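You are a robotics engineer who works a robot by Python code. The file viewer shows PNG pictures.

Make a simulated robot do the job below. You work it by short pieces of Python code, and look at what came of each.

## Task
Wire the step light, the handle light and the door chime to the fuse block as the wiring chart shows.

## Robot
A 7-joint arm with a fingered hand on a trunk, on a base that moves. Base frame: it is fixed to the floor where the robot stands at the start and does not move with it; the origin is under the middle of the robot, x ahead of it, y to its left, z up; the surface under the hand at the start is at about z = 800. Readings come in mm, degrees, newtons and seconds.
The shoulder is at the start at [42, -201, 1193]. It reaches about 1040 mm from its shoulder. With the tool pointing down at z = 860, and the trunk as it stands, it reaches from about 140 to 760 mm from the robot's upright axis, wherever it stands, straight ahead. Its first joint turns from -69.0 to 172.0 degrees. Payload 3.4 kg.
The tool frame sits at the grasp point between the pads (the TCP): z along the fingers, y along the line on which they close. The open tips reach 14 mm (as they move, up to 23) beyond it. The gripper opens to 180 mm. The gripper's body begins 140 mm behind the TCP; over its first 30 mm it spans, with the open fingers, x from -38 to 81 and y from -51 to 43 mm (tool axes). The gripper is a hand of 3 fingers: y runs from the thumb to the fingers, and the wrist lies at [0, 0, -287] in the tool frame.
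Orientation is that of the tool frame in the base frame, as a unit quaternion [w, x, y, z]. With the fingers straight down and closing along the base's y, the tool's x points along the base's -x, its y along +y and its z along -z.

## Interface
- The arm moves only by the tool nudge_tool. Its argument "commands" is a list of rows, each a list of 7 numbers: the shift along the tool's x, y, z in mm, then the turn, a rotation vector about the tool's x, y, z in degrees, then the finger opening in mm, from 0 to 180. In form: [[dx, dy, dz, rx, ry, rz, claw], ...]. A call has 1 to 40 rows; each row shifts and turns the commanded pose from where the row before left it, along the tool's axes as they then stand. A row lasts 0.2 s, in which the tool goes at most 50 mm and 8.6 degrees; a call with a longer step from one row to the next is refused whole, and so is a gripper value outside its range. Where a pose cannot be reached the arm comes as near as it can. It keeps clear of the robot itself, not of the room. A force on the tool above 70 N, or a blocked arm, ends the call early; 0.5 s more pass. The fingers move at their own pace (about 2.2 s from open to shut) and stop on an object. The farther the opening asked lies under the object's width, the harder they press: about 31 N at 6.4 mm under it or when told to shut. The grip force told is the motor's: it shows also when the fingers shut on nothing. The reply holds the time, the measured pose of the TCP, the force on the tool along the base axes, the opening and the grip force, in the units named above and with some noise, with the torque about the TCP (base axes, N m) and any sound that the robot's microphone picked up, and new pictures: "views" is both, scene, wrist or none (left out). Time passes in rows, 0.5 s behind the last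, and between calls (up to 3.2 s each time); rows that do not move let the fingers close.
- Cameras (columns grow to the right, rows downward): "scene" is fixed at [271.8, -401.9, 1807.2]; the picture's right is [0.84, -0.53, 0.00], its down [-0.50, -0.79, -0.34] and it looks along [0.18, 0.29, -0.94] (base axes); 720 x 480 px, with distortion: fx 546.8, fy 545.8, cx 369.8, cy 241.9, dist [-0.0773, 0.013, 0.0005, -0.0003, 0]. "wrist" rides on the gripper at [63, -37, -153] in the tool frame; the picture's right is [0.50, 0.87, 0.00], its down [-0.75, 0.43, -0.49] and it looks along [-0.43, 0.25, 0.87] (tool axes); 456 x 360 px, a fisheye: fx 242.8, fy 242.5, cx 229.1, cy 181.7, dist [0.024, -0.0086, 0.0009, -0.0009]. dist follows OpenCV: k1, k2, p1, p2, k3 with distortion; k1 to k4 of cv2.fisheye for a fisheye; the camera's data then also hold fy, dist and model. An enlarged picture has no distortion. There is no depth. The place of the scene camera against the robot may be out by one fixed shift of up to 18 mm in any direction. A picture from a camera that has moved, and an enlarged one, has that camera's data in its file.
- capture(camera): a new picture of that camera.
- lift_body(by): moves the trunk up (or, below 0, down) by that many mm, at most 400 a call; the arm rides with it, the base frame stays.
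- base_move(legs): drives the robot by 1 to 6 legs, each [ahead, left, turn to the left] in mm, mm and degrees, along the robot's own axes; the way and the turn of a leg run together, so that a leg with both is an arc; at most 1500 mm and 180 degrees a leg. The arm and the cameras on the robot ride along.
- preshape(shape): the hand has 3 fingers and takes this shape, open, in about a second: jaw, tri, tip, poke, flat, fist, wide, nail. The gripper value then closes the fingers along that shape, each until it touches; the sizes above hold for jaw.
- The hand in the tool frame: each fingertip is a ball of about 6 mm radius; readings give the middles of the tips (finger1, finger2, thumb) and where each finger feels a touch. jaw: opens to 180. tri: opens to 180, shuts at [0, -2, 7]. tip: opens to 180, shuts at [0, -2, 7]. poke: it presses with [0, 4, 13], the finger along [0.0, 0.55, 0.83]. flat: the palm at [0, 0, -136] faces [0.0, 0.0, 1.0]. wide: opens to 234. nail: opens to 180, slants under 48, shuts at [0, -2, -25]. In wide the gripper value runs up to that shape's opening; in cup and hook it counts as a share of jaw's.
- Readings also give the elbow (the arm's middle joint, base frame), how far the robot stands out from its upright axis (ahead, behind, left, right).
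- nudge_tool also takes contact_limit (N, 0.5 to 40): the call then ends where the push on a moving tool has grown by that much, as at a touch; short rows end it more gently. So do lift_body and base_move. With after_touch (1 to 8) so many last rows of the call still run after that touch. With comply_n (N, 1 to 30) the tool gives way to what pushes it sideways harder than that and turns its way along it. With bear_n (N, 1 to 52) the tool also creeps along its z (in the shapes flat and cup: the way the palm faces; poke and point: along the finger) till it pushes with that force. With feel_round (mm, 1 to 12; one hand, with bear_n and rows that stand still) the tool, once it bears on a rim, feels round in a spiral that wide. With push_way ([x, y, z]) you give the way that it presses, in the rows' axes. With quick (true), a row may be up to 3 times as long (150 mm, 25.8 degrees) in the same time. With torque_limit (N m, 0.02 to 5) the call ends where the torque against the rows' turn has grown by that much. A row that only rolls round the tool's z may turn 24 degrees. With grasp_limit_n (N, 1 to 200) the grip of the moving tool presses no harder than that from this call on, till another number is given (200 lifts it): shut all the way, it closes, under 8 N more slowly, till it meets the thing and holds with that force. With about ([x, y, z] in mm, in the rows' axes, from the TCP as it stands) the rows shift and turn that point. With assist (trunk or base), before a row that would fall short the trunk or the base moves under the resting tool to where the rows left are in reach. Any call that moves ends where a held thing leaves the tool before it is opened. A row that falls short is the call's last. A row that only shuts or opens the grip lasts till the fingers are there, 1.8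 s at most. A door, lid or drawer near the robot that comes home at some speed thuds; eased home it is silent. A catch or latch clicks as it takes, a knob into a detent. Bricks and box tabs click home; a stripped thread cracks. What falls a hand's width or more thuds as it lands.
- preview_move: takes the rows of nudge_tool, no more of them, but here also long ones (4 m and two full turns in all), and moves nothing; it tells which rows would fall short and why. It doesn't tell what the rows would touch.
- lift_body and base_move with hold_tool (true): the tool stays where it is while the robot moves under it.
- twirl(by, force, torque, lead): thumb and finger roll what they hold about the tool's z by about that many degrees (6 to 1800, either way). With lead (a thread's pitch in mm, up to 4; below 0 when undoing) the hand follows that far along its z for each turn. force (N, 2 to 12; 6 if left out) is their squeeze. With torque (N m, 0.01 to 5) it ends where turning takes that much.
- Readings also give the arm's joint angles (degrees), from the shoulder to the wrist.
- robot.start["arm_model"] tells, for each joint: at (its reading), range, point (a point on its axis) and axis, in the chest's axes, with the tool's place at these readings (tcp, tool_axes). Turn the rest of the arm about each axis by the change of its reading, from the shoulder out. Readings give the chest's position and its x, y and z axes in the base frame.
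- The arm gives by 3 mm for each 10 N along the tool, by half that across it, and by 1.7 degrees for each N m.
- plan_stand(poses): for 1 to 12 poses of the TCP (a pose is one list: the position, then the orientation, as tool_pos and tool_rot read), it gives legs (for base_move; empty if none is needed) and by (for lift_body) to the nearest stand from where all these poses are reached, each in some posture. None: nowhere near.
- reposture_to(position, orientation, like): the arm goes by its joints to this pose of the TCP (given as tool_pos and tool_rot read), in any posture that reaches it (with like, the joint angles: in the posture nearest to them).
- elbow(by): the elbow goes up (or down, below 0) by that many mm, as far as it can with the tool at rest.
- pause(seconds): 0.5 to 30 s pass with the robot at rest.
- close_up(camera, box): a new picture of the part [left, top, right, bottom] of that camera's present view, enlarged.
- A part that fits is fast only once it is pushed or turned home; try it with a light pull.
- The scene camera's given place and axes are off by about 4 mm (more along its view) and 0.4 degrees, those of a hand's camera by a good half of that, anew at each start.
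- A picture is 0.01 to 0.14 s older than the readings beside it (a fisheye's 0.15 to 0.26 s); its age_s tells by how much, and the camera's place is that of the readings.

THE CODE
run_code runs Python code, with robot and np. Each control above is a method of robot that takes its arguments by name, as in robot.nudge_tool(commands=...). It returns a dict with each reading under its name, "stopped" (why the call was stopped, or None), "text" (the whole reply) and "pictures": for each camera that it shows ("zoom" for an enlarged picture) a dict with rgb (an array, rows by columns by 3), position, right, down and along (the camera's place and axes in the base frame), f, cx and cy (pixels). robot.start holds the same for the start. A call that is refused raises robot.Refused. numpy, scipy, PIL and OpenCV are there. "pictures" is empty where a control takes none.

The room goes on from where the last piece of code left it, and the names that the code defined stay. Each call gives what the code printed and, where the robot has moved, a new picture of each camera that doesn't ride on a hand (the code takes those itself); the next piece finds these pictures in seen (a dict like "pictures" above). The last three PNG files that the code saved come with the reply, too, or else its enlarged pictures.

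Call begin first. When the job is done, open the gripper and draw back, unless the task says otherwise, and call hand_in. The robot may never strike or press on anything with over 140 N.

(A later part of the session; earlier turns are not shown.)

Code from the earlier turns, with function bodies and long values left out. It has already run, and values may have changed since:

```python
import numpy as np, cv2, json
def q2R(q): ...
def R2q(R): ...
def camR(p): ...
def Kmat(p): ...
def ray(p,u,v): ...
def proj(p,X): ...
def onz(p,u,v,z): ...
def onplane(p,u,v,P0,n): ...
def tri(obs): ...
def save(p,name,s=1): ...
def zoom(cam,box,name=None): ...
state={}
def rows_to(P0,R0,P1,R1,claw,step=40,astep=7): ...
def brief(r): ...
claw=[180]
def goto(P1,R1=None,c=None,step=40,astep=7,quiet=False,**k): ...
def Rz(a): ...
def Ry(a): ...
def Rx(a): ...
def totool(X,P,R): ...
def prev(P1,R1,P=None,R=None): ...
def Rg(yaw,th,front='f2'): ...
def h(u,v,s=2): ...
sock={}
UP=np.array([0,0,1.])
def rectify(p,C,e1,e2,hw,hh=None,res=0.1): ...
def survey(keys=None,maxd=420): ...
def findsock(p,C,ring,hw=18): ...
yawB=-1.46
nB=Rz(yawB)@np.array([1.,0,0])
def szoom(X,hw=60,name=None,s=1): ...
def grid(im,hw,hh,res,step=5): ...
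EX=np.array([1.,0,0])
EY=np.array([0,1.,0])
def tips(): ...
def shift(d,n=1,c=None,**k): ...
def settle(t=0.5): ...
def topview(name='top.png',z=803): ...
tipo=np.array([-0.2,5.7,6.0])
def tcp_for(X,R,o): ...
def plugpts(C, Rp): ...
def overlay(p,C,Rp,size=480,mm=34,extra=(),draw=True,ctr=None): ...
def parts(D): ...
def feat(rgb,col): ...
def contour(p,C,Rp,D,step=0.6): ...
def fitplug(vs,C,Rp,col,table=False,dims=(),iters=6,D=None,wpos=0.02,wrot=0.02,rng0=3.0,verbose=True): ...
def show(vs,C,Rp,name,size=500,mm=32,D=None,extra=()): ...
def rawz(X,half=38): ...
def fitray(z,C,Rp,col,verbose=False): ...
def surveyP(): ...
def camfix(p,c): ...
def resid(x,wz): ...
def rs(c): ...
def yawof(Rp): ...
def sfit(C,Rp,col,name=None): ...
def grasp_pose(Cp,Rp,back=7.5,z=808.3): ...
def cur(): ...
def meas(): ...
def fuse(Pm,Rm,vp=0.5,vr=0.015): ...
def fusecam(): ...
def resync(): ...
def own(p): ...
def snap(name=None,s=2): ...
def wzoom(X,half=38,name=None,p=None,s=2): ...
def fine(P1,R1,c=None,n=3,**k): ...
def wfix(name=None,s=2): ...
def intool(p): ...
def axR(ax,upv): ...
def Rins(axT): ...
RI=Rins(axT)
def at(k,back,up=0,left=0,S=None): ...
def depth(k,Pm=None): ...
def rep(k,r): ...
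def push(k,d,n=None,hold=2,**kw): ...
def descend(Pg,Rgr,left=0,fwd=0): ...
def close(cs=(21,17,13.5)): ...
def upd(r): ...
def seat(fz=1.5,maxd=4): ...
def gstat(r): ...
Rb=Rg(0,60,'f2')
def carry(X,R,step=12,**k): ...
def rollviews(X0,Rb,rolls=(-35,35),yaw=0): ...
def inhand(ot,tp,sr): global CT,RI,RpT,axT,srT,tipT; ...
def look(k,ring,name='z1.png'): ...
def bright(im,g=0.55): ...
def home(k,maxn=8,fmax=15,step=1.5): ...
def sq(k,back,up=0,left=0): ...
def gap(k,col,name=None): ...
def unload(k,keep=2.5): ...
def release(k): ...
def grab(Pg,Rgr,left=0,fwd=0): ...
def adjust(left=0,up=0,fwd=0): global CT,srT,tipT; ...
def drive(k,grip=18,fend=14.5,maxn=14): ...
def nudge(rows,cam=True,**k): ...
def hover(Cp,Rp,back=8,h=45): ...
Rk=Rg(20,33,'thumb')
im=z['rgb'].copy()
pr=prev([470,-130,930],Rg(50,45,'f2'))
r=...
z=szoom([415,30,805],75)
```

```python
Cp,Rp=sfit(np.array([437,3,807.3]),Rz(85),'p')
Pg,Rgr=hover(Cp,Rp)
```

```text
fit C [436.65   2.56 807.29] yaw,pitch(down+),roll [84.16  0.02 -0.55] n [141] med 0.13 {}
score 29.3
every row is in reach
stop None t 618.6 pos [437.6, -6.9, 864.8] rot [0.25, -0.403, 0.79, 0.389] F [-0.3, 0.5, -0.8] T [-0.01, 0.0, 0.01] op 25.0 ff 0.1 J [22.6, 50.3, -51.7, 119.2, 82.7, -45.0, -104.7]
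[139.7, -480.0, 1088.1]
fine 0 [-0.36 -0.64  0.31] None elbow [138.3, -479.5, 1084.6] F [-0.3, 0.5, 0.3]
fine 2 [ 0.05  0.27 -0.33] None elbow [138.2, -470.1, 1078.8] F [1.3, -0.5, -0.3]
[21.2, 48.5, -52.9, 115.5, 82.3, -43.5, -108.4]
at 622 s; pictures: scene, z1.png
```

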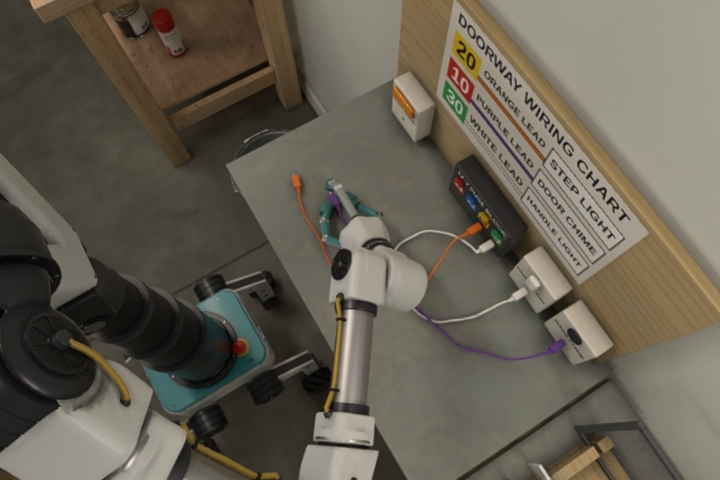

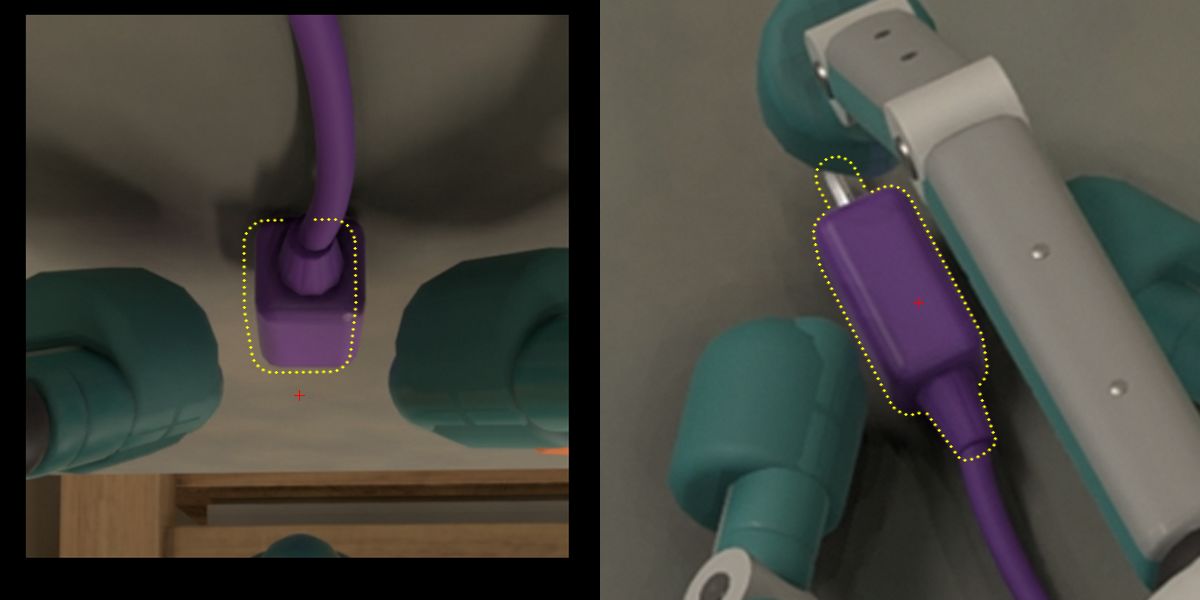

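```python
r=grab(Pg,Rgr,left=0.7,fwd=1.0)
```

```text
stop None t 623.5 pos [435.0, -5.8, 821.1] rot [0.253, -0.404, 0.79, 0.386] F [0.7, 0.3, 0.0] T [0.02, 0.0, 0.01] op 25.0 ff 0.1 J [20.7, 47.8, -53.2, 114.1, 82.5, -43.0, -109.9]
stop None t 624.6 pos [433.5, -5.2, 818.8] rot [0.25, -0.403, 0.789, 0.391] F [0.1, 0.2, 1.0] T [0.02, -0.04, -0.01] op 25.3 ff 0.0 J [20.7, 47.7, -53.1, 113.6, 83.4, -43.0, -110.5]
[None, None, [3.5, -19.3, 13.5]]
  z 818.3 [0.63, 0.37, 2.64] [None, None, [3.2, -20.1, 13.4]]
21 20.1 1.8 [-0.19, 0.44, 0.95] [[12.7, 6.7, 6.3], [-12.6, 7.3, 6.4], [0.1, -15.5, 7.0]] [[10.1, 1.9, 6.1], None, [3.3, -13.9, 10.6]]
17 17.8 4.4 [-0.11, 0.12, 0.46] [[10.5, 6.3, 5.6], [-6.5, 2.3, 4.2], [0.3, -12.2, 6.3]] [[8.2, 3.1, 6.0], [-2.3, 2.3, 8.0], [1.9, -9.3, 7.2]]
  z 816.0 [-0.41, -0.44, 2.49] [[8.8, 3.2, 6.5], None, [3.2, -11.0, 9.3]]
None 17.5 7.2 [0.8, -0.4, 2.0] [[10.3, 7.1, 5.8], [-6.2, 3.0, 4.1], [0.3, -12.2, 6.3]] [[8.6, 3.4, 7.0], [-2.6, 1.7, 7.6], [1.7, -9.6, 7.0]]
None 17.5 5.3 [-1.1, 0.2, 0.6] [[10.3, 7.1, 5.8], [-4.9, 4.0, 4.9], [0.3, -13.8, 6.7]] [[8.0, 3.3, 6.0], [-1.1, 1.8, 8.9], [1.9, -10.0, 6.5]]
None 17.6 6.6 [0.5, -0.2, 0.8] [[10.0, 6.5, 5.2], [-4.9, 2.9, 3.7], [0.5, -13.5, 6.2]] [[7.6, 2.4, 6.4], [-1.2, 2.5, 7.8], [1.1, -9.9, 6.3]]
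at 634 s; pictures: scene, z2.png, z1.png
```

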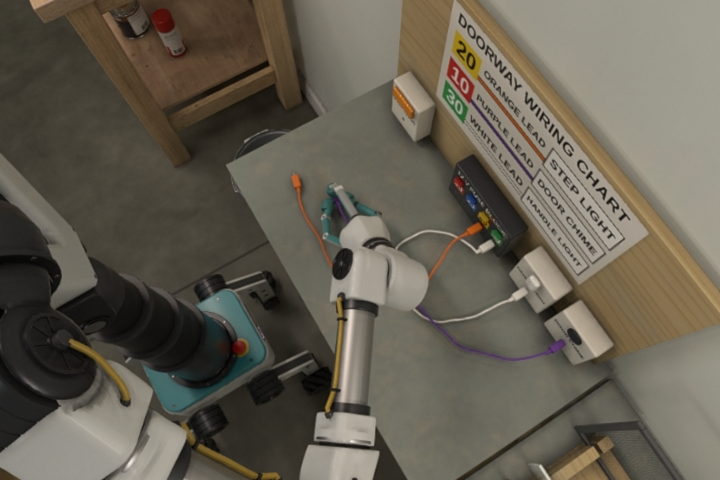

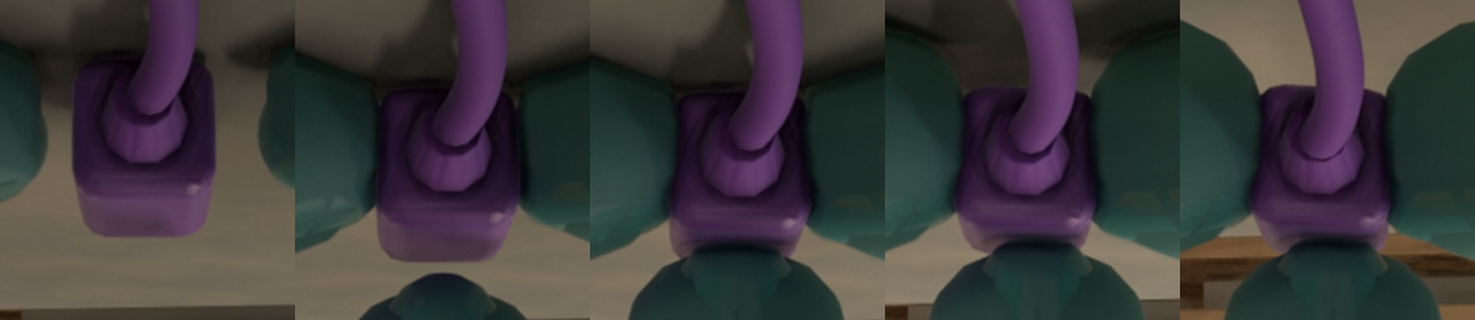

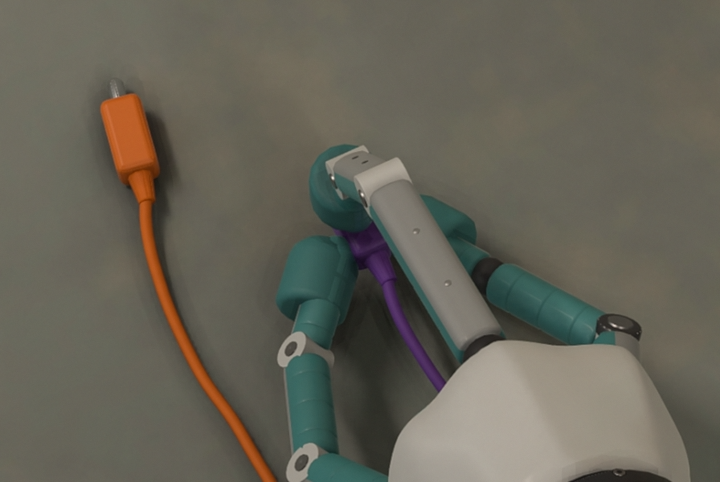

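```python
r=carry([450,-15,870],Rg(75,56,'f2'),step=10)
if not r['stopped']: r=carry([510,-65,885],Rg(40,58,'f2'),step=10)
if not r['stopped']: r=carry([558,-115,890],Rb,step=10)
topview()
if not r['stopped']:
    ot=rollviews(np.array([562,-115,890.]),Rb,rolls=(35,-30))
    w2=wfix('z2.png',1.2)
```

```text
None 18.1 7.0 [-0.4, 0.3, 0.9] [[10.0, 6.5, 5.2], [-6.0, 3.8, 5.4], [0.5, -13.5, 6.2]] [[8.2, 3.3, 5.4], [-1.1, 2.7, 7.8], [1.8, -10.3, 5.5]]
  elbow [119.4, -487.8, 1084.7] [17.8, 52.1, -49.6, 123.9, 70.8, -39.4, -90.9]
None 18.1 6.5 [-0.7, 0.3, 0.6] [[10.0, 6.5, 5.2], [-6.0, 3.8, 5.4], [0.5, -13.5, 6.2]] [[8.1, 3.0, 4.9], [-2.5, 1.6, 8.3], [2.3, -9.8, 6.1]]
  elbow [19.8, -413.9, 1005.3] [-5.2, 36.2, -32.3, 128.2, 19.7, -43.4, -52.0]
None 17.3 6.8 [0.6, -0.8, 0.0] [[9.8, 5.8, 5.5], [-4.5, 4.6, 4.9], [0.5, -13.5, 6.2]] [[7.8, 2.1, 6.6], [-0.6, 1.4, 8.0], [2.4, -10.0, 6.3]]
  elbow [-32.5, -174.0, 944.7] [-12.2, -1.3, -23.6, 118.2, -30.3, -51.3, -33.7]
every row is in reach
fine 1 [-0.34  0.22 -0.13] None elbow [-45.5, -234.2, 947.4] F [-0.4, -0.2, 0.2]
every row is in reach
fine 1 [-0.24  0.55 -0.13] None elbow [-18.1, -158.6, 946.8] F [0.2, -1.0, -0.3]
at 647 s; pictures: scene, top.png, z1.png, z2.png
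```

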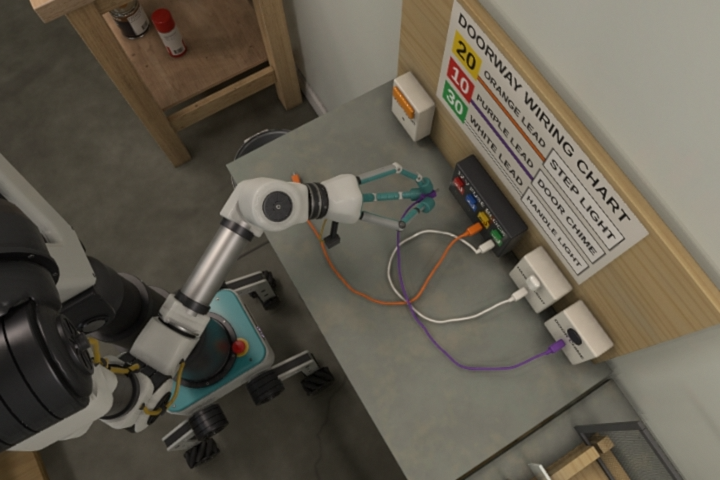

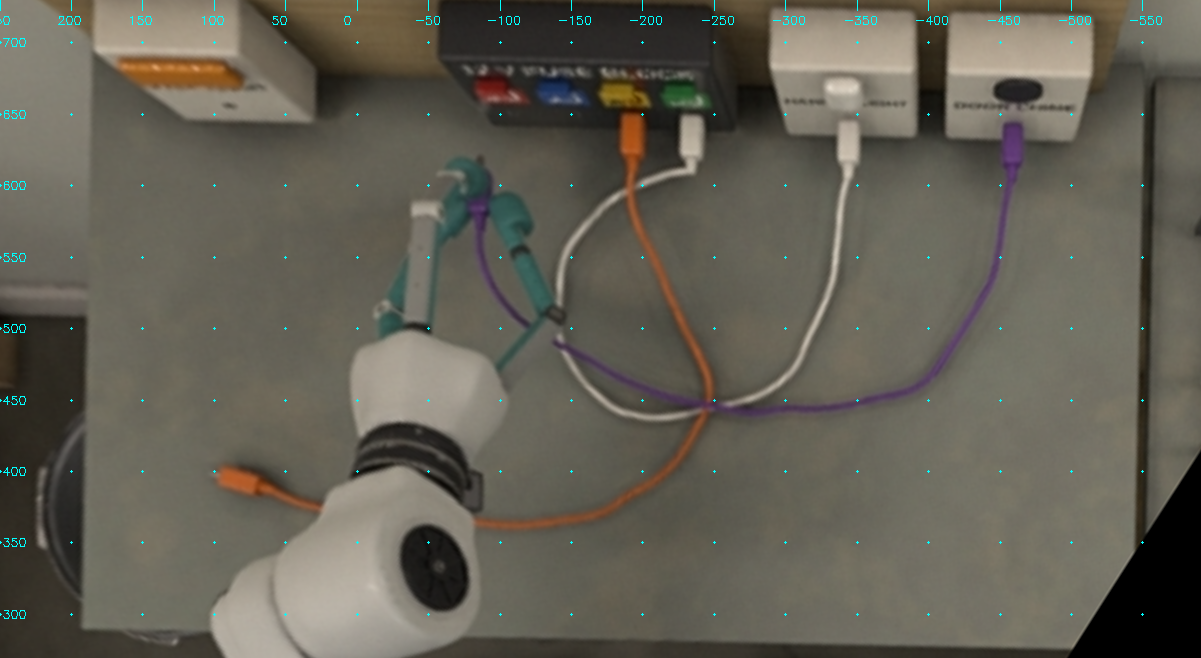

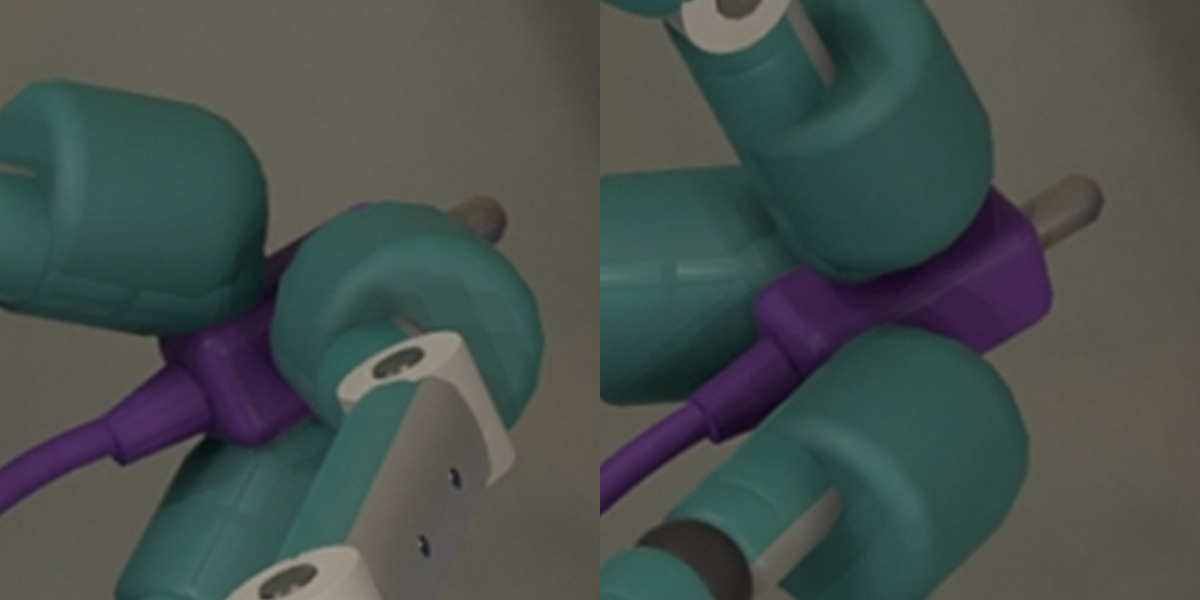

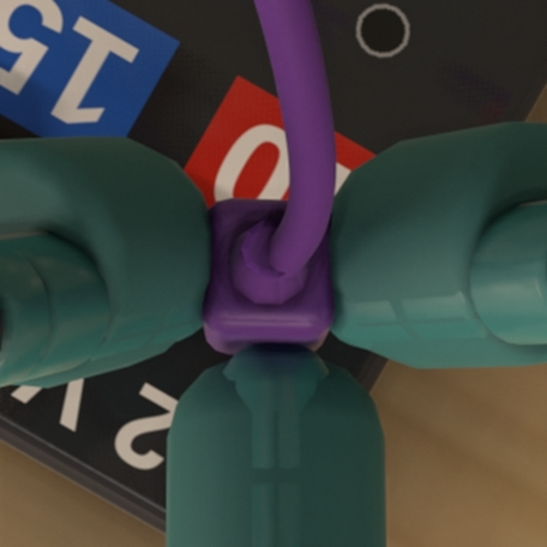

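```python
inhand(ot,[(504,211),(501,190)],[(113,443),(104,421)])
r=goto(at('10',42,35),RI,step=10,astep=5); gstat(r)
r=upd(robot.elbow(by=130)); print(r['elbow'],r['joint angles'],r['stopped']); r=settle(); resync()
r=fine(at('10',25,24),RI,step=8,n=1)
r=fine(at('10',10,19),RI,step=8,contact_limit=3); gstat(r)
w,b=look('10',True)
```

```text
err [0.06 0.06] [0.23 0.23] len 47.7 tip [31.39 -2.77 -1.98] sr [-16.08  -2.79   2.6 ] pitch -5.5 yaw 0.0
stop None t 648.8 pos [560.1, -118.4, 888.7] rot [0.486, 0.234, 0.833, 0.124] F [0.4, 0.0, -0.6] T [0.0, -0.04, 0.0] op 17.7 ff 6.9 J [-12.2, -2.3, -22.4, 115.8, -31.7, -49.1, -32.5]
None 17.7 6.9 [0.4, 0.0, -0.6] [[9.8, 5.8, 5.5], [-5.0, 2.7, 4.3], [0.0, -13.3, 5.9]] [[8.7, 1.8, 6.3], [-0.5, 0.9, 7.6], [2.0, -10.2, 6.1]]
[180.1, -441.9, 1071.3] [31.3, 43.4, -84.2, 116.7, -26.5, -74.5, 34.1] None
fine 0 [-0.25 -0.34  0.27] None elbow [182.8, -437.7, 1067.5] F [0.1, -0.4, -0.3]
fine 2 [-0.01 -0.11 -0.01] None elbow [190.7, -433.7, 1071.3] F [0.5, -0.9, -0.1]
None 17.5 6.6 [0.5, -0.9, -0.1] [[9.8, 5.8, 5.5], [-4.2, 3.4, 5.5], [0.0, -13.3, 5.9]] [[8.2, 1.4, 6.3], [-1.2, 1.2, 6.1], [1.8, -10.2, 5.8]]
socket seen [0.02 0.8  1.  ] 0.21
at 656 s; pictures: scene, z1.png
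```

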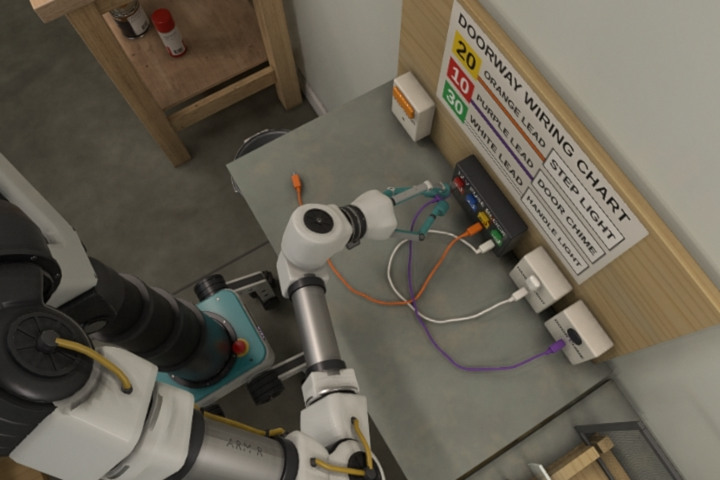

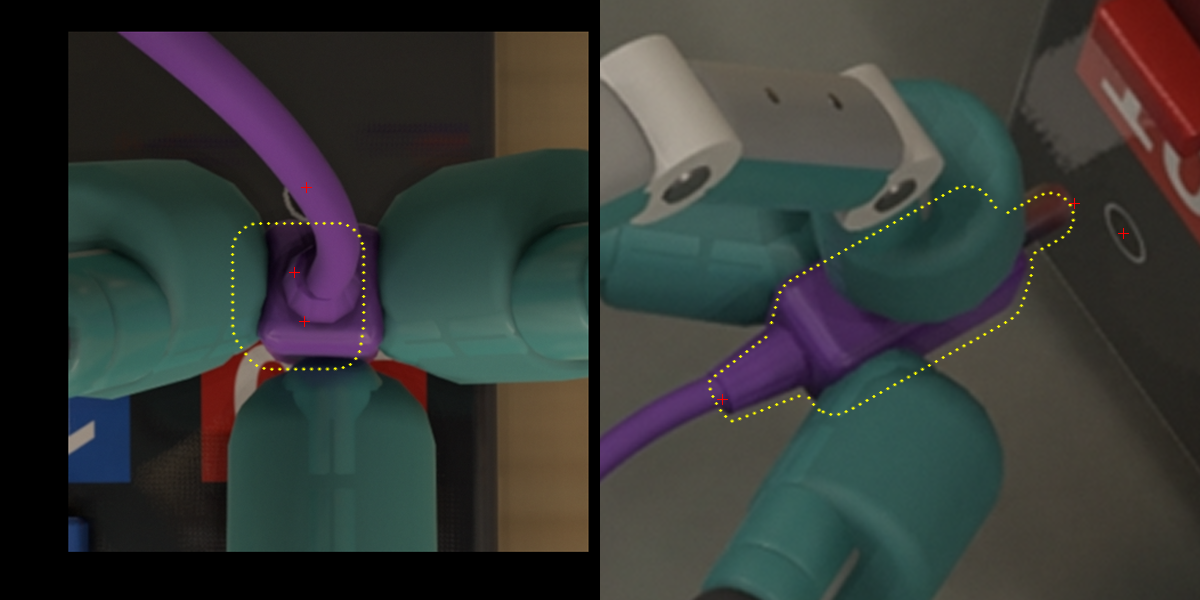

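```python
r=goto(at('10',10,21,-9),RI,step=4,quiet=True)
w,b=look('10',True)
```

```text
socket seen [-0.  -0.1  0.5] 0.77
at 657 s; pictures: scene, z1.png
```

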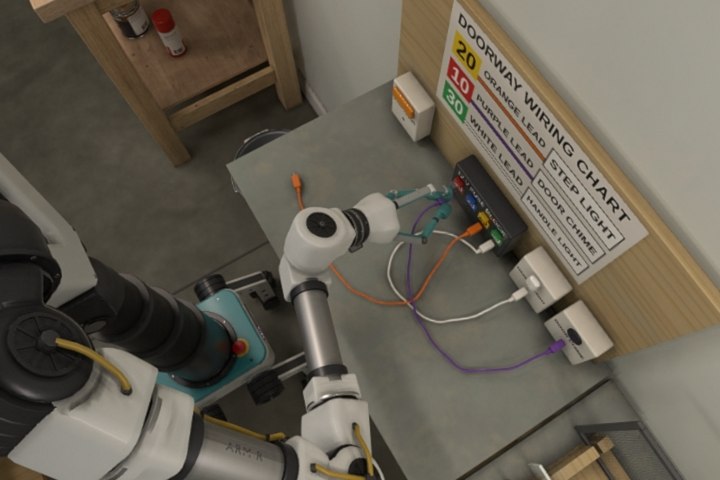

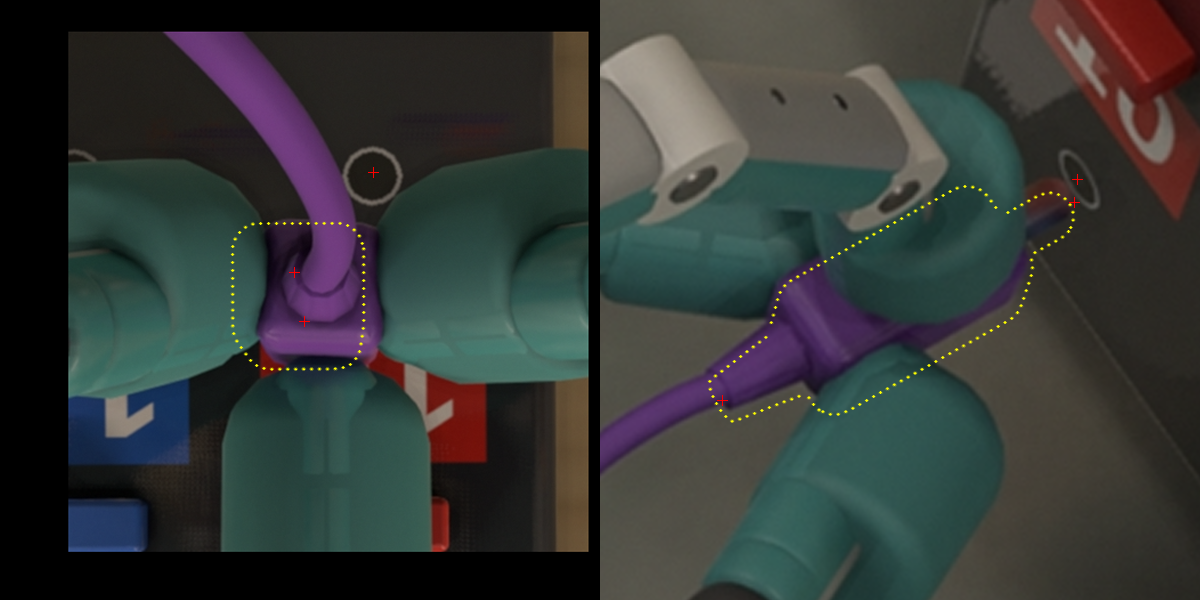

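```python
adjust(left=1.9,up=-0.9)
r=fine(at('10',3,0),RI,step=4,contact_limit=3); rep('10',r)
w0=wfix()
r=push('10',4,hold=3,contact_limit=4)
r=push('10',2.5,hold=3,contact_limit=4)
w,b=look('10',True)
save(np.hstack([w0['rgb'],w['rgb'],bright(overlay(b,sock['10']-6*nB,Rp,456,16,draw=False)['rgb'])]),'z2.png')
```

```text
fine 1 [ 0.02 -0.04  0.26] None elbow [191.0, -428.7, 1066.4] F [0.3, -1.0, 0.8]
in,left,up est [-2.99 -0.05  0.25] meas [-3.93 -0.51  0.52] F [0.3, -1.0, 0.8] T [0.04, -0.01, -0.03] ff 7.1 | None | []
in,left,up est [ 0.84 -0.04  0.13] meas [0.05 0.24 0.21] F [-0.24, 0.21, -0.25] T [-0.04, 0.0, 0.0] ff 6.4 | None | []
in,left,up est [ 3.34 -0.04  0.13] meas [ 2.34  0.47 -0.63] F [-2.96, -0.01, -0.39] T [-0.01, 0.02, -0.05] ff 7.3 | None | []
socket seen [0.07 2.9  1.6 ] 0.32
at 663 s; pictures: scene, z1.png, z2.png
```

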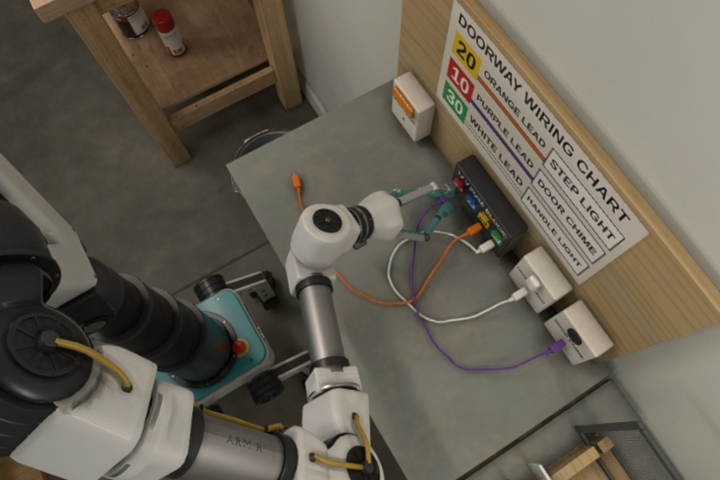

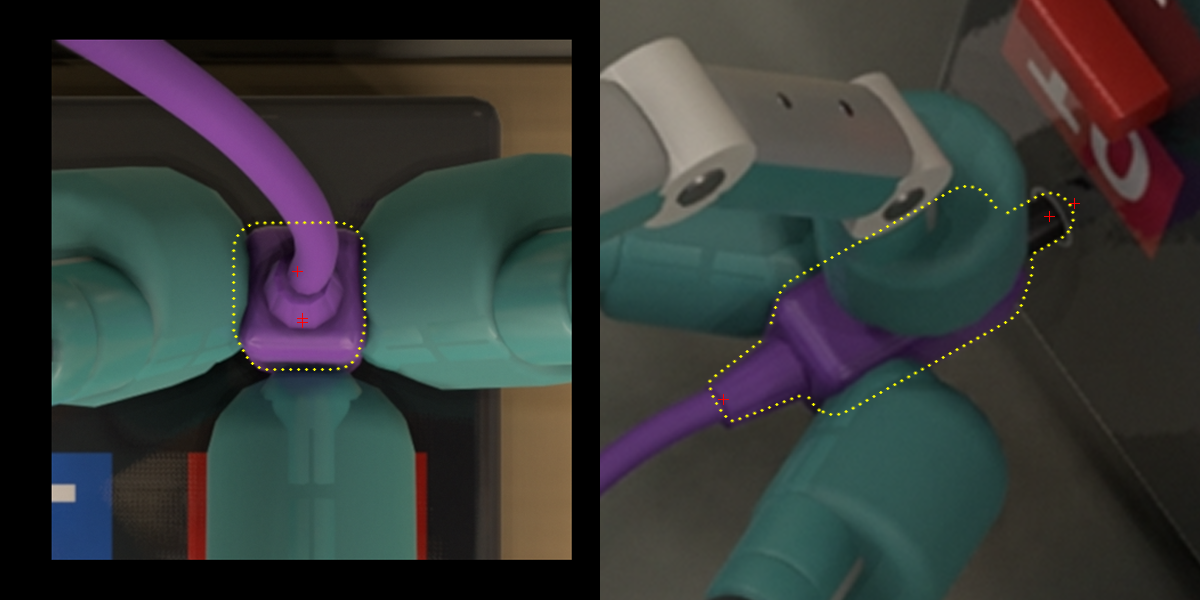

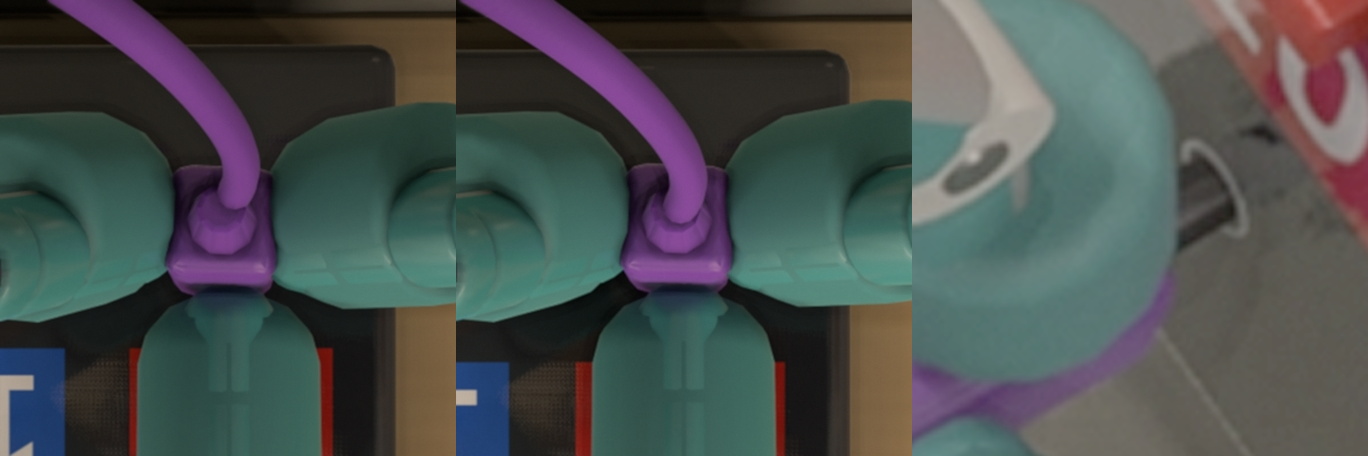

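```python
print(drive('10'))
```

```text
in,left,up est [ 4.34 -0.04  0.13] meas [3.19 0.01 1.99] F [-2.7, -0.7, 1.28] T [0.02, 0.0, -0.04] ff 18.1 | None | []
in,left,up est [ 5.84 -0.15  0.22] meas [5.27 0.56 1.09] F [-3.92, 0.12, 1.42] T [0.03, -0.01, -0.01] ff 18.2 | None | []
in,left,up est [ 7.34 -0.13  0.29] meas [5.35 1.46 0.59] F [-5.5, -0.18, 2.15] T [-0.01, 0.03, -0.03] ff 18.1 | None | []
in,left,up est [ 8.84 -0.16  0.4 ] meas [ 4.9  -0.45  0.29] F [-7.15, 0.04, 2.44] T [0.02, 0.0, -0.04] ff 17.7 | None | []
in,left,up est [10.34 -0.15  0.5 ] meas [6.75 0.57 1.12] F [-8.94, -0.43, 2.57] T [-0.01, 0.02, -0.02] ff 17.9 | None | []
in,left,up est [11.85 -0.21  0.55] meas [7.14 0.49 1.57] F [-9.63, 0.01, 2.23] T [-0.02, 0.06, 0.0] ff 17.5 | None | []
in,left,up est [13.35 -0.21  0.52] meas [ 7.76 -0.3   1.67] F [-11.19, -0.61, 2.56] T [-0.07, 0.03, -0.04] ff 17.9 | None | []
in,left,up est [14.85 -0.3   0.49] meas [ 8.05 -0.13  2.04] F [-12.18, -0.68, 2.66] T [0.01, 0.06, -0.05] ff 17.5 | None | []
in,left,up est [16.35 -0.41  0.43] meas [11.67  0.14  1.13] F [-8.93, 0.12, 2.41] T [0.0, 0.05, -0.03] ff 18.2 | None | ['heard: snap']
in,left,up est [17.85 -0.39  0.46] meas [10.94  0.09  1.43] F [-10.65, -0.34, 1.78] T [0.01, 0.04, -0.03] ff 18.5 | None | []
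in,left,up est [19.35 -0.44  0.32] meas [11.23  0.31  1.  ] F [-13.85, -0.57, 3.26] T [-0.01, 0.0, -0.03] ff 17.4 | None | []
in,left,up est [20.85 -0.52  0.29] meas [11.9   0.79  1.96] F [-16.35, -1.03, 2.48] T [0.0, 0.07, -0.08] ff 18.2 | None | []
None 17.9 18.2 [-15.5, -0.2, 2.0] [[10.4, 4.1, 4.6], [-3.4, 1.7, 3.3], [0.0, -12.9, 6.3]] [[9.0, 2.0, 5.2], [-1.7, -0.2, 8.3], [2.1, -10.7, 6.6]]
4
at 684 s; pictures: scene, z1.png, z2.png
```

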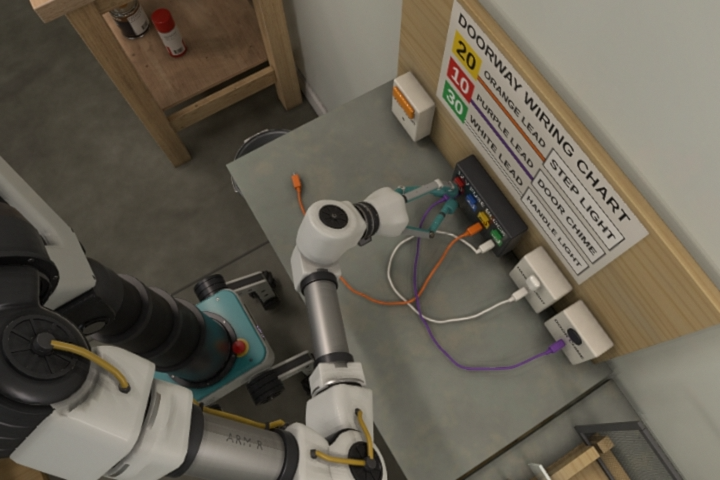

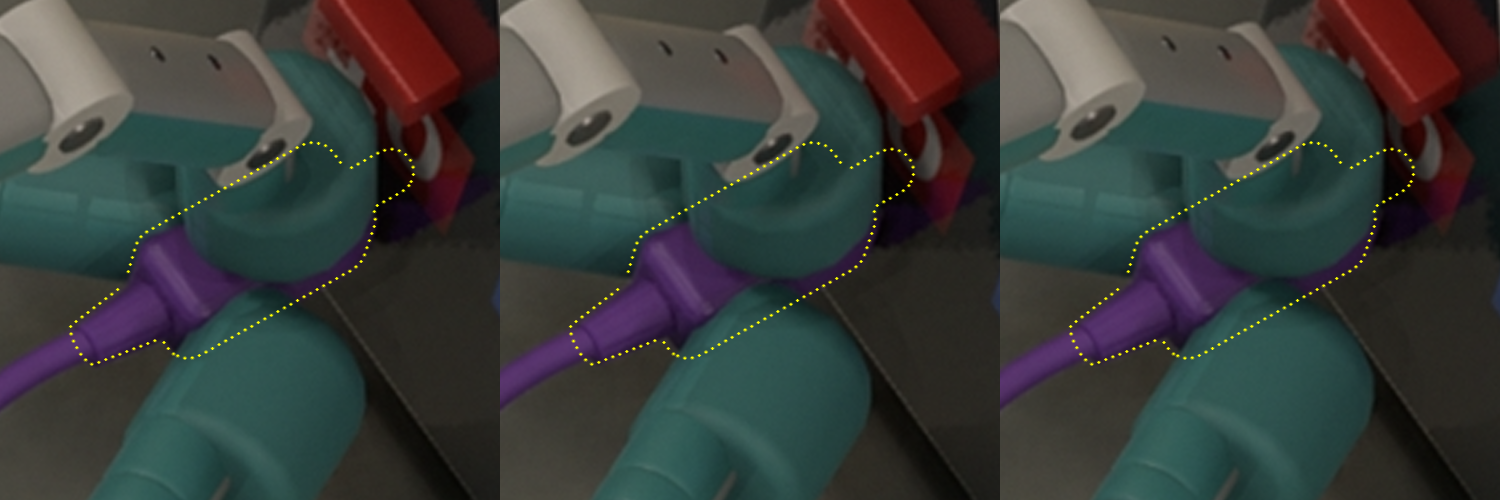

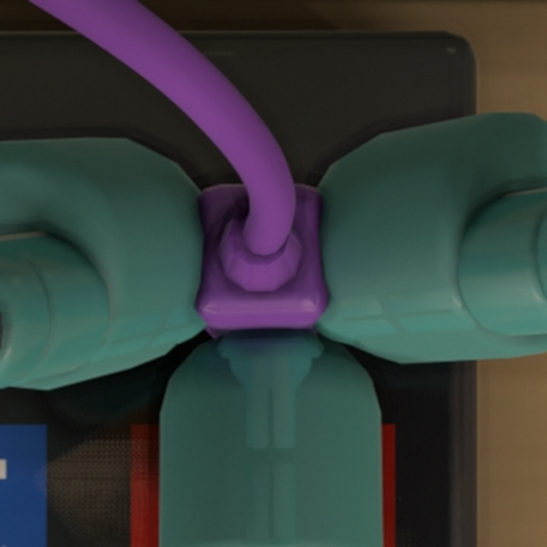

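```python
def release(k):
    P,R=cur(); b=R.T@(-nB); u=R.T@UP
    c1=max(21,state['opening']+4.5)
    r=nudge([[0,0,0,0,0,0,c1]]); brief(r); print(r.get('touch'),r['fingertips'])
    if r['finger_force']>1.5:
        c1+=3.5; r=nudge([[0,0,0,0,0,0,c1]]); brief(r)
    c2=c1+4
    r=nudge([[*(b*4),0,0,0,c1],[*(b*4+u*1),0,0,0,c2],[*(b*4+u*2),0,0,0,c2]]); brief(r); print(r.get('touch'),[l for l in r['text'].split('\n') if 'heard' in l])
    w=wfix()
    r=shift(-10*nB+8*UP,4,contact_limit=3); print(r['stopped'],r['contact_force'],r.get('touch'))
    if r['stopped']: return
    r=shift(-10*nB+20*UP,5,contact_limit=3); print(r['stopped'],r['contact_force'],r.get('touch'))
    if r['stopped']: return
    r=shift(-35*nB+20*UP,4); print(r['stopped'],r['contact_force'],r.get('touch'))
    b=szoom(sock[k]-15*nB,60); w1=wzoom(sock[k]-15*nB)
    show([w,w1,b],sock[k]-14*nB,Rz(yawB),'z1.png',500,34,extra=[sock[k]])
    save(bright(overlay(b,sock[k]-10*nB,Rp,600,22,draw=False)['rgb'],0.7),'z2.png')
r=unload('10',keep=1.5)
release('10')
```

```text
in,left,up est [17.36 -0.87  0.67] meas [11.59  0.73  1.85] F [-9.74, 0.51, 1.3] T [0.01, 0.05, -0.06] ff 17.6 | None | []
in,left,up est [14.06 -0.83  0.86] meas [11.78 -0.36  1.63] F [-4.09, 1.3, -0.27] T [-0.02, 0.0, 0.02] ff 18.1 | None | []
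in,left,up est [12.59 -0.48  1.07] meas [11.58 -0.36  1.64] F [-2.33, 1.06, -0.17] T [-0.04, 0.0, 0.02] ff 17.9 | None | []
stop None t 689.6 pos [613.5, -121.6, 855.6] rot [0.488, 0.234, 0.832, 0.124] F [0.2, 1.3, 0.4] T [0.02, -0.03, -0.03] op 22.5 ff 0.1 J [33.8, 40.3, -83.4, 105.5, -25.1, -66.6, 36.1]
[[9.8, 1.9, 6.3], None, None] [[12.2, 6.4, 6.3], [-5.2, 2.7, 3.8], [-0.3, -15.6, 6.2]]
stop None t 690.8 pos [600.3, -121.9, 857.4] rot [0.489, 0.233, 0.832, 0.123] F [-0.2, 0.2, -1.4] T [0.0, 0.02, -0.01] op 25.7 ff 0.1 J [32.8, 41.0, -83.4, 107.6, -25.8, -68.0, 35.9]
None []
None [-0.4, 0.4, -0.5] None
None [-0.6, 0.5, 0.3] None
None [-0.5, 0.6, 0.0] None
at 695 s; pictures: scene, z1.png, z2.png
```

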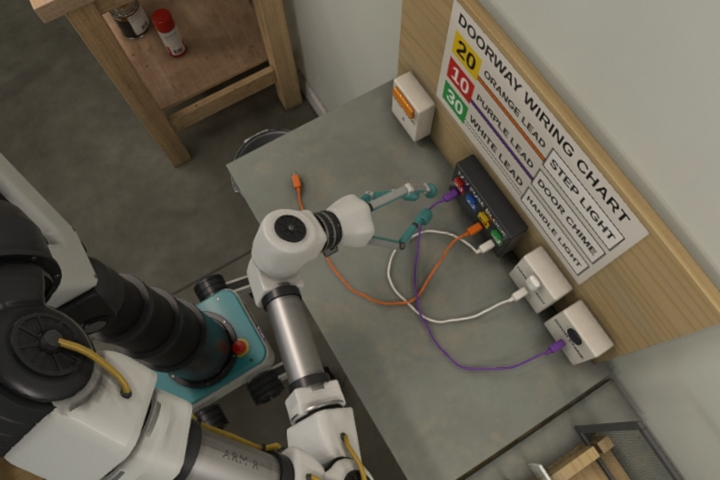

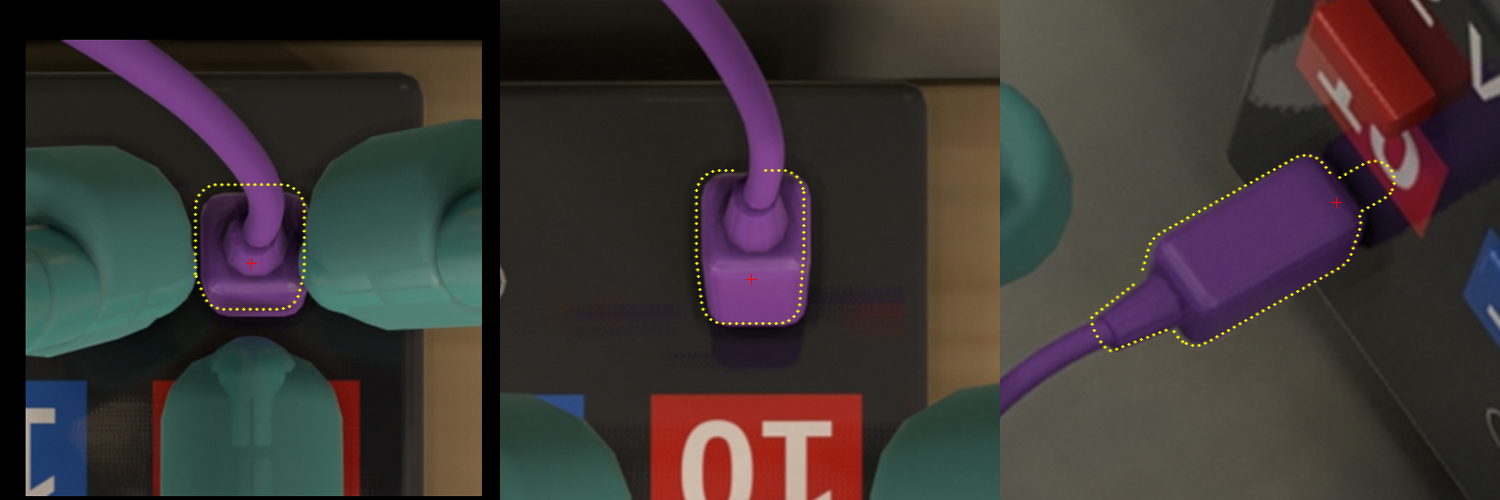

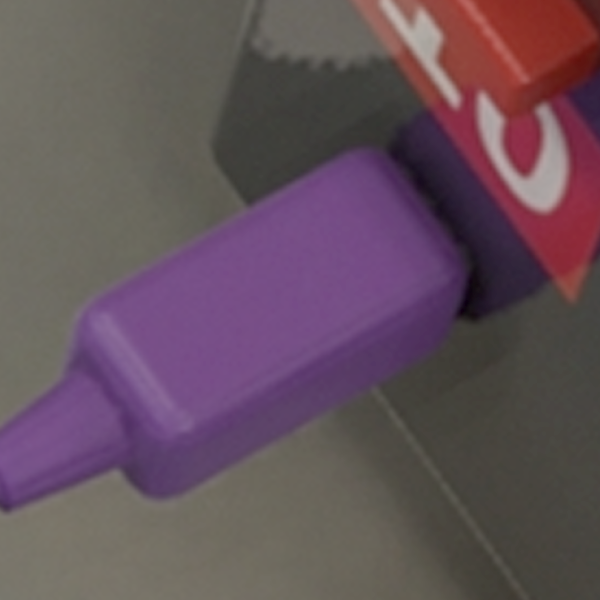

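```python
r=shift([-20,0,25],2)
Cp,Rp=sfit(np.array([394,79,807.3]),Rz(75),'o','z2.png')
pr=prev([450,0,920],Rg(45,50,'f2'))
r=goto([450,0,920],Rg(45,50,'f2'),26,step=25,astep=6); print(r['elbow'])
Pg,Rgr=hover(Cp,Rp)
```

```text
fit C [393.21  77.55 807.32] yaw,pitch(down+),roll [74.57 -0.06 -0.02] n [140] med 0.22 {}
score 29.3
every row is in reach
stop None t 698.5 pos [451.3, 0.2, 918.7] rot [0.337, -0.119, 0.898, 0.257] F [0.4, -0.6, -0.8] T [0.03, 0.02, -0.02] op 27.6 ff 0.1 J [44.8, 54.7, -95.4, 133.8, -2.7, -46.5, 1.5]
[194.6, -497.5, 1144.8]
every row is in reach
stop None t 700.6 pos [390.9, 69.4, 864.3] rot [0.283, -0.337, 0.82, 0.366] F [-0.3, 0.3, -0.8] T [-0.03, 0.0, -0.02] op 27.6 ff 0.1 J [52.5, 50.8, -108.1, 121.7, 4.7, -15.6, -18.7]
[229.5, -480.7, 1154.5]
fine 0 [0.2  0.14 0.37] None elbow [219.9, -477.8, 1145.6] F [0.6, 0.6, -0.6]
fine 2 [-0.41 -0.05  0.13] None elbow [217.8, -474.6, 1135.0] F [0.8, 0.4, -0.2]
[47.8, 49.5, -105.9, 117.1, 2.6, -13.2, -19.4]
at 704 s; pictures: scene, z2.png, z1.png
```

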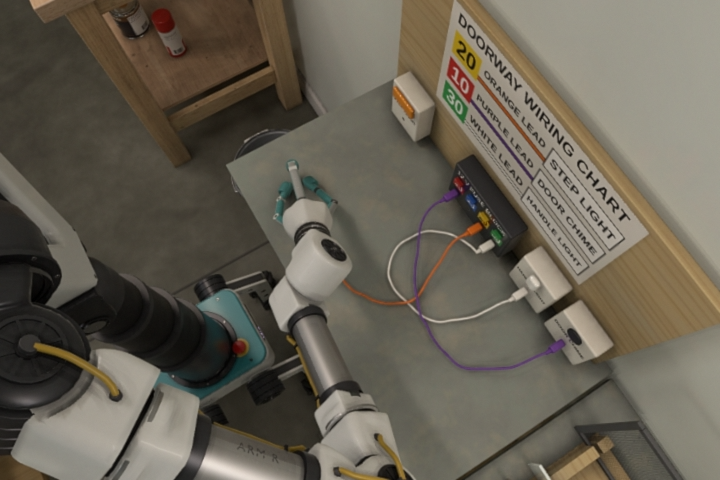

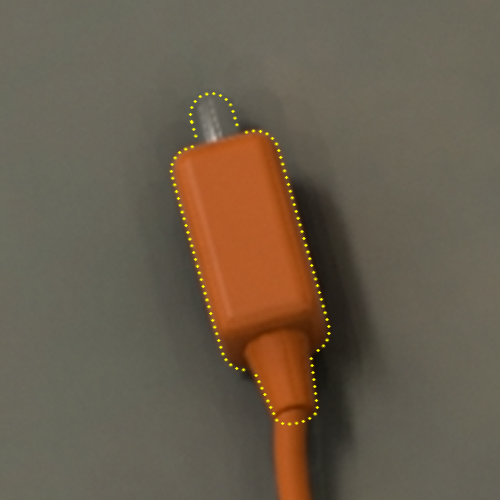

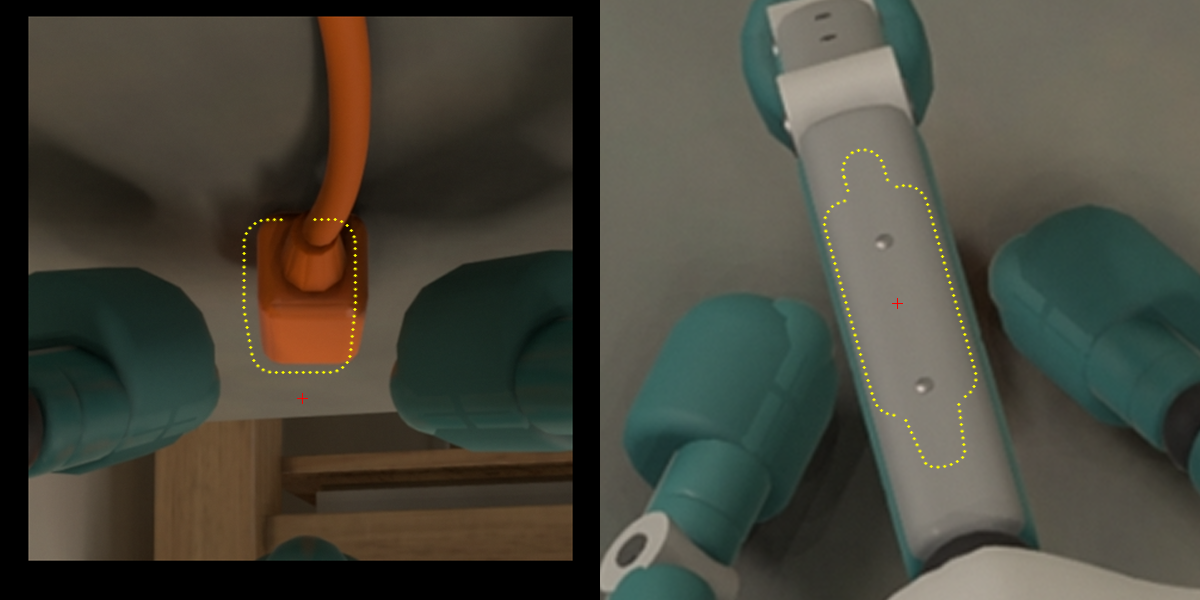

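```python
r=grab(Pg,Rgr,left=1.3,fwd=1.0)
```

```text
stop None t 705.6 pos [390.5, 69.2, 821.8] rot [0.283, -0.337, 0.82, 0.366] F [0.7, -0.7, -0.6] T [0.01, 0.0, 0.0] op 27.6 ff 0.0 J [46.1, 48.7, -105.0, 115.4, 1.8, -12.5, -19.6]
stop None t 706.7 pos [388.9, 71.2, 819.7] rot [0.283, -0.337, 0.82, 0.366] F [0.3, -0.5, 0.8] T [-0.01, -0.01, -0.01] op 27.6 ff 0.1 J [45.6, 48.5, -104.7, 115.0, 1.6, -12.4, -19.7]
[None, None, [4.7, -21.6, 13.8]]
  z 818.7 [0.96, -0.37, 2.15] [None, None, [4.2, -20.6, 14.5]]
21 21.1 0.1 [-0.37, -0.02, 1.94] [[15.2, 8.6, 7.8], [-15.4, 9.5, 6.8], [0.5, -17.7, 6.4]] [[24.7, 10.3, 9.5], None, [4.2, -19.1, 14.4]]
17 17.7 3.6 [0.06, -0.25, 1.17] [[10.4, 6.8, 6.7], [-8.3, 5.7, 6.4], [-0.6, -13.7, 6.3]] [[9.0, 3.7, 5.6], None, [2.0, -10.0, 7.4]]
  z 816.3 [-0.56, -0.2, 1.6] [[9.1, 3.4, 6.6], None, [3.0, -11.0, 9.1]]
  z 815.7 [0.49, -0.39, 3.14] [[8.1, 3.0, 7.0], None, [3.1, -12.5, 10.6]]
None 13.3 7.2 [0.0, -0.5, 1.9] [[10.3, 6.7, 7.0], [-5.7, 3.4, 5.0], [-0.1, -11.7, 7.1]] [[8.1, 3.8, 6.6], [-3.5, 1.3, 9.0], [1.7, -9.0, 6.5]]
None 14.1 3.2 [0.0, -0.7, -0.6] [[11.3, 7.5, 7.4], [-6.0, 3.7, 6.2], [-0.5, -13.0, 7.0]] [[8.8, 2.8, 6.7], None, [2.4, -9.6, 7.5]]
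at 716 s; pictures: scene, z2.png, z1.png
```

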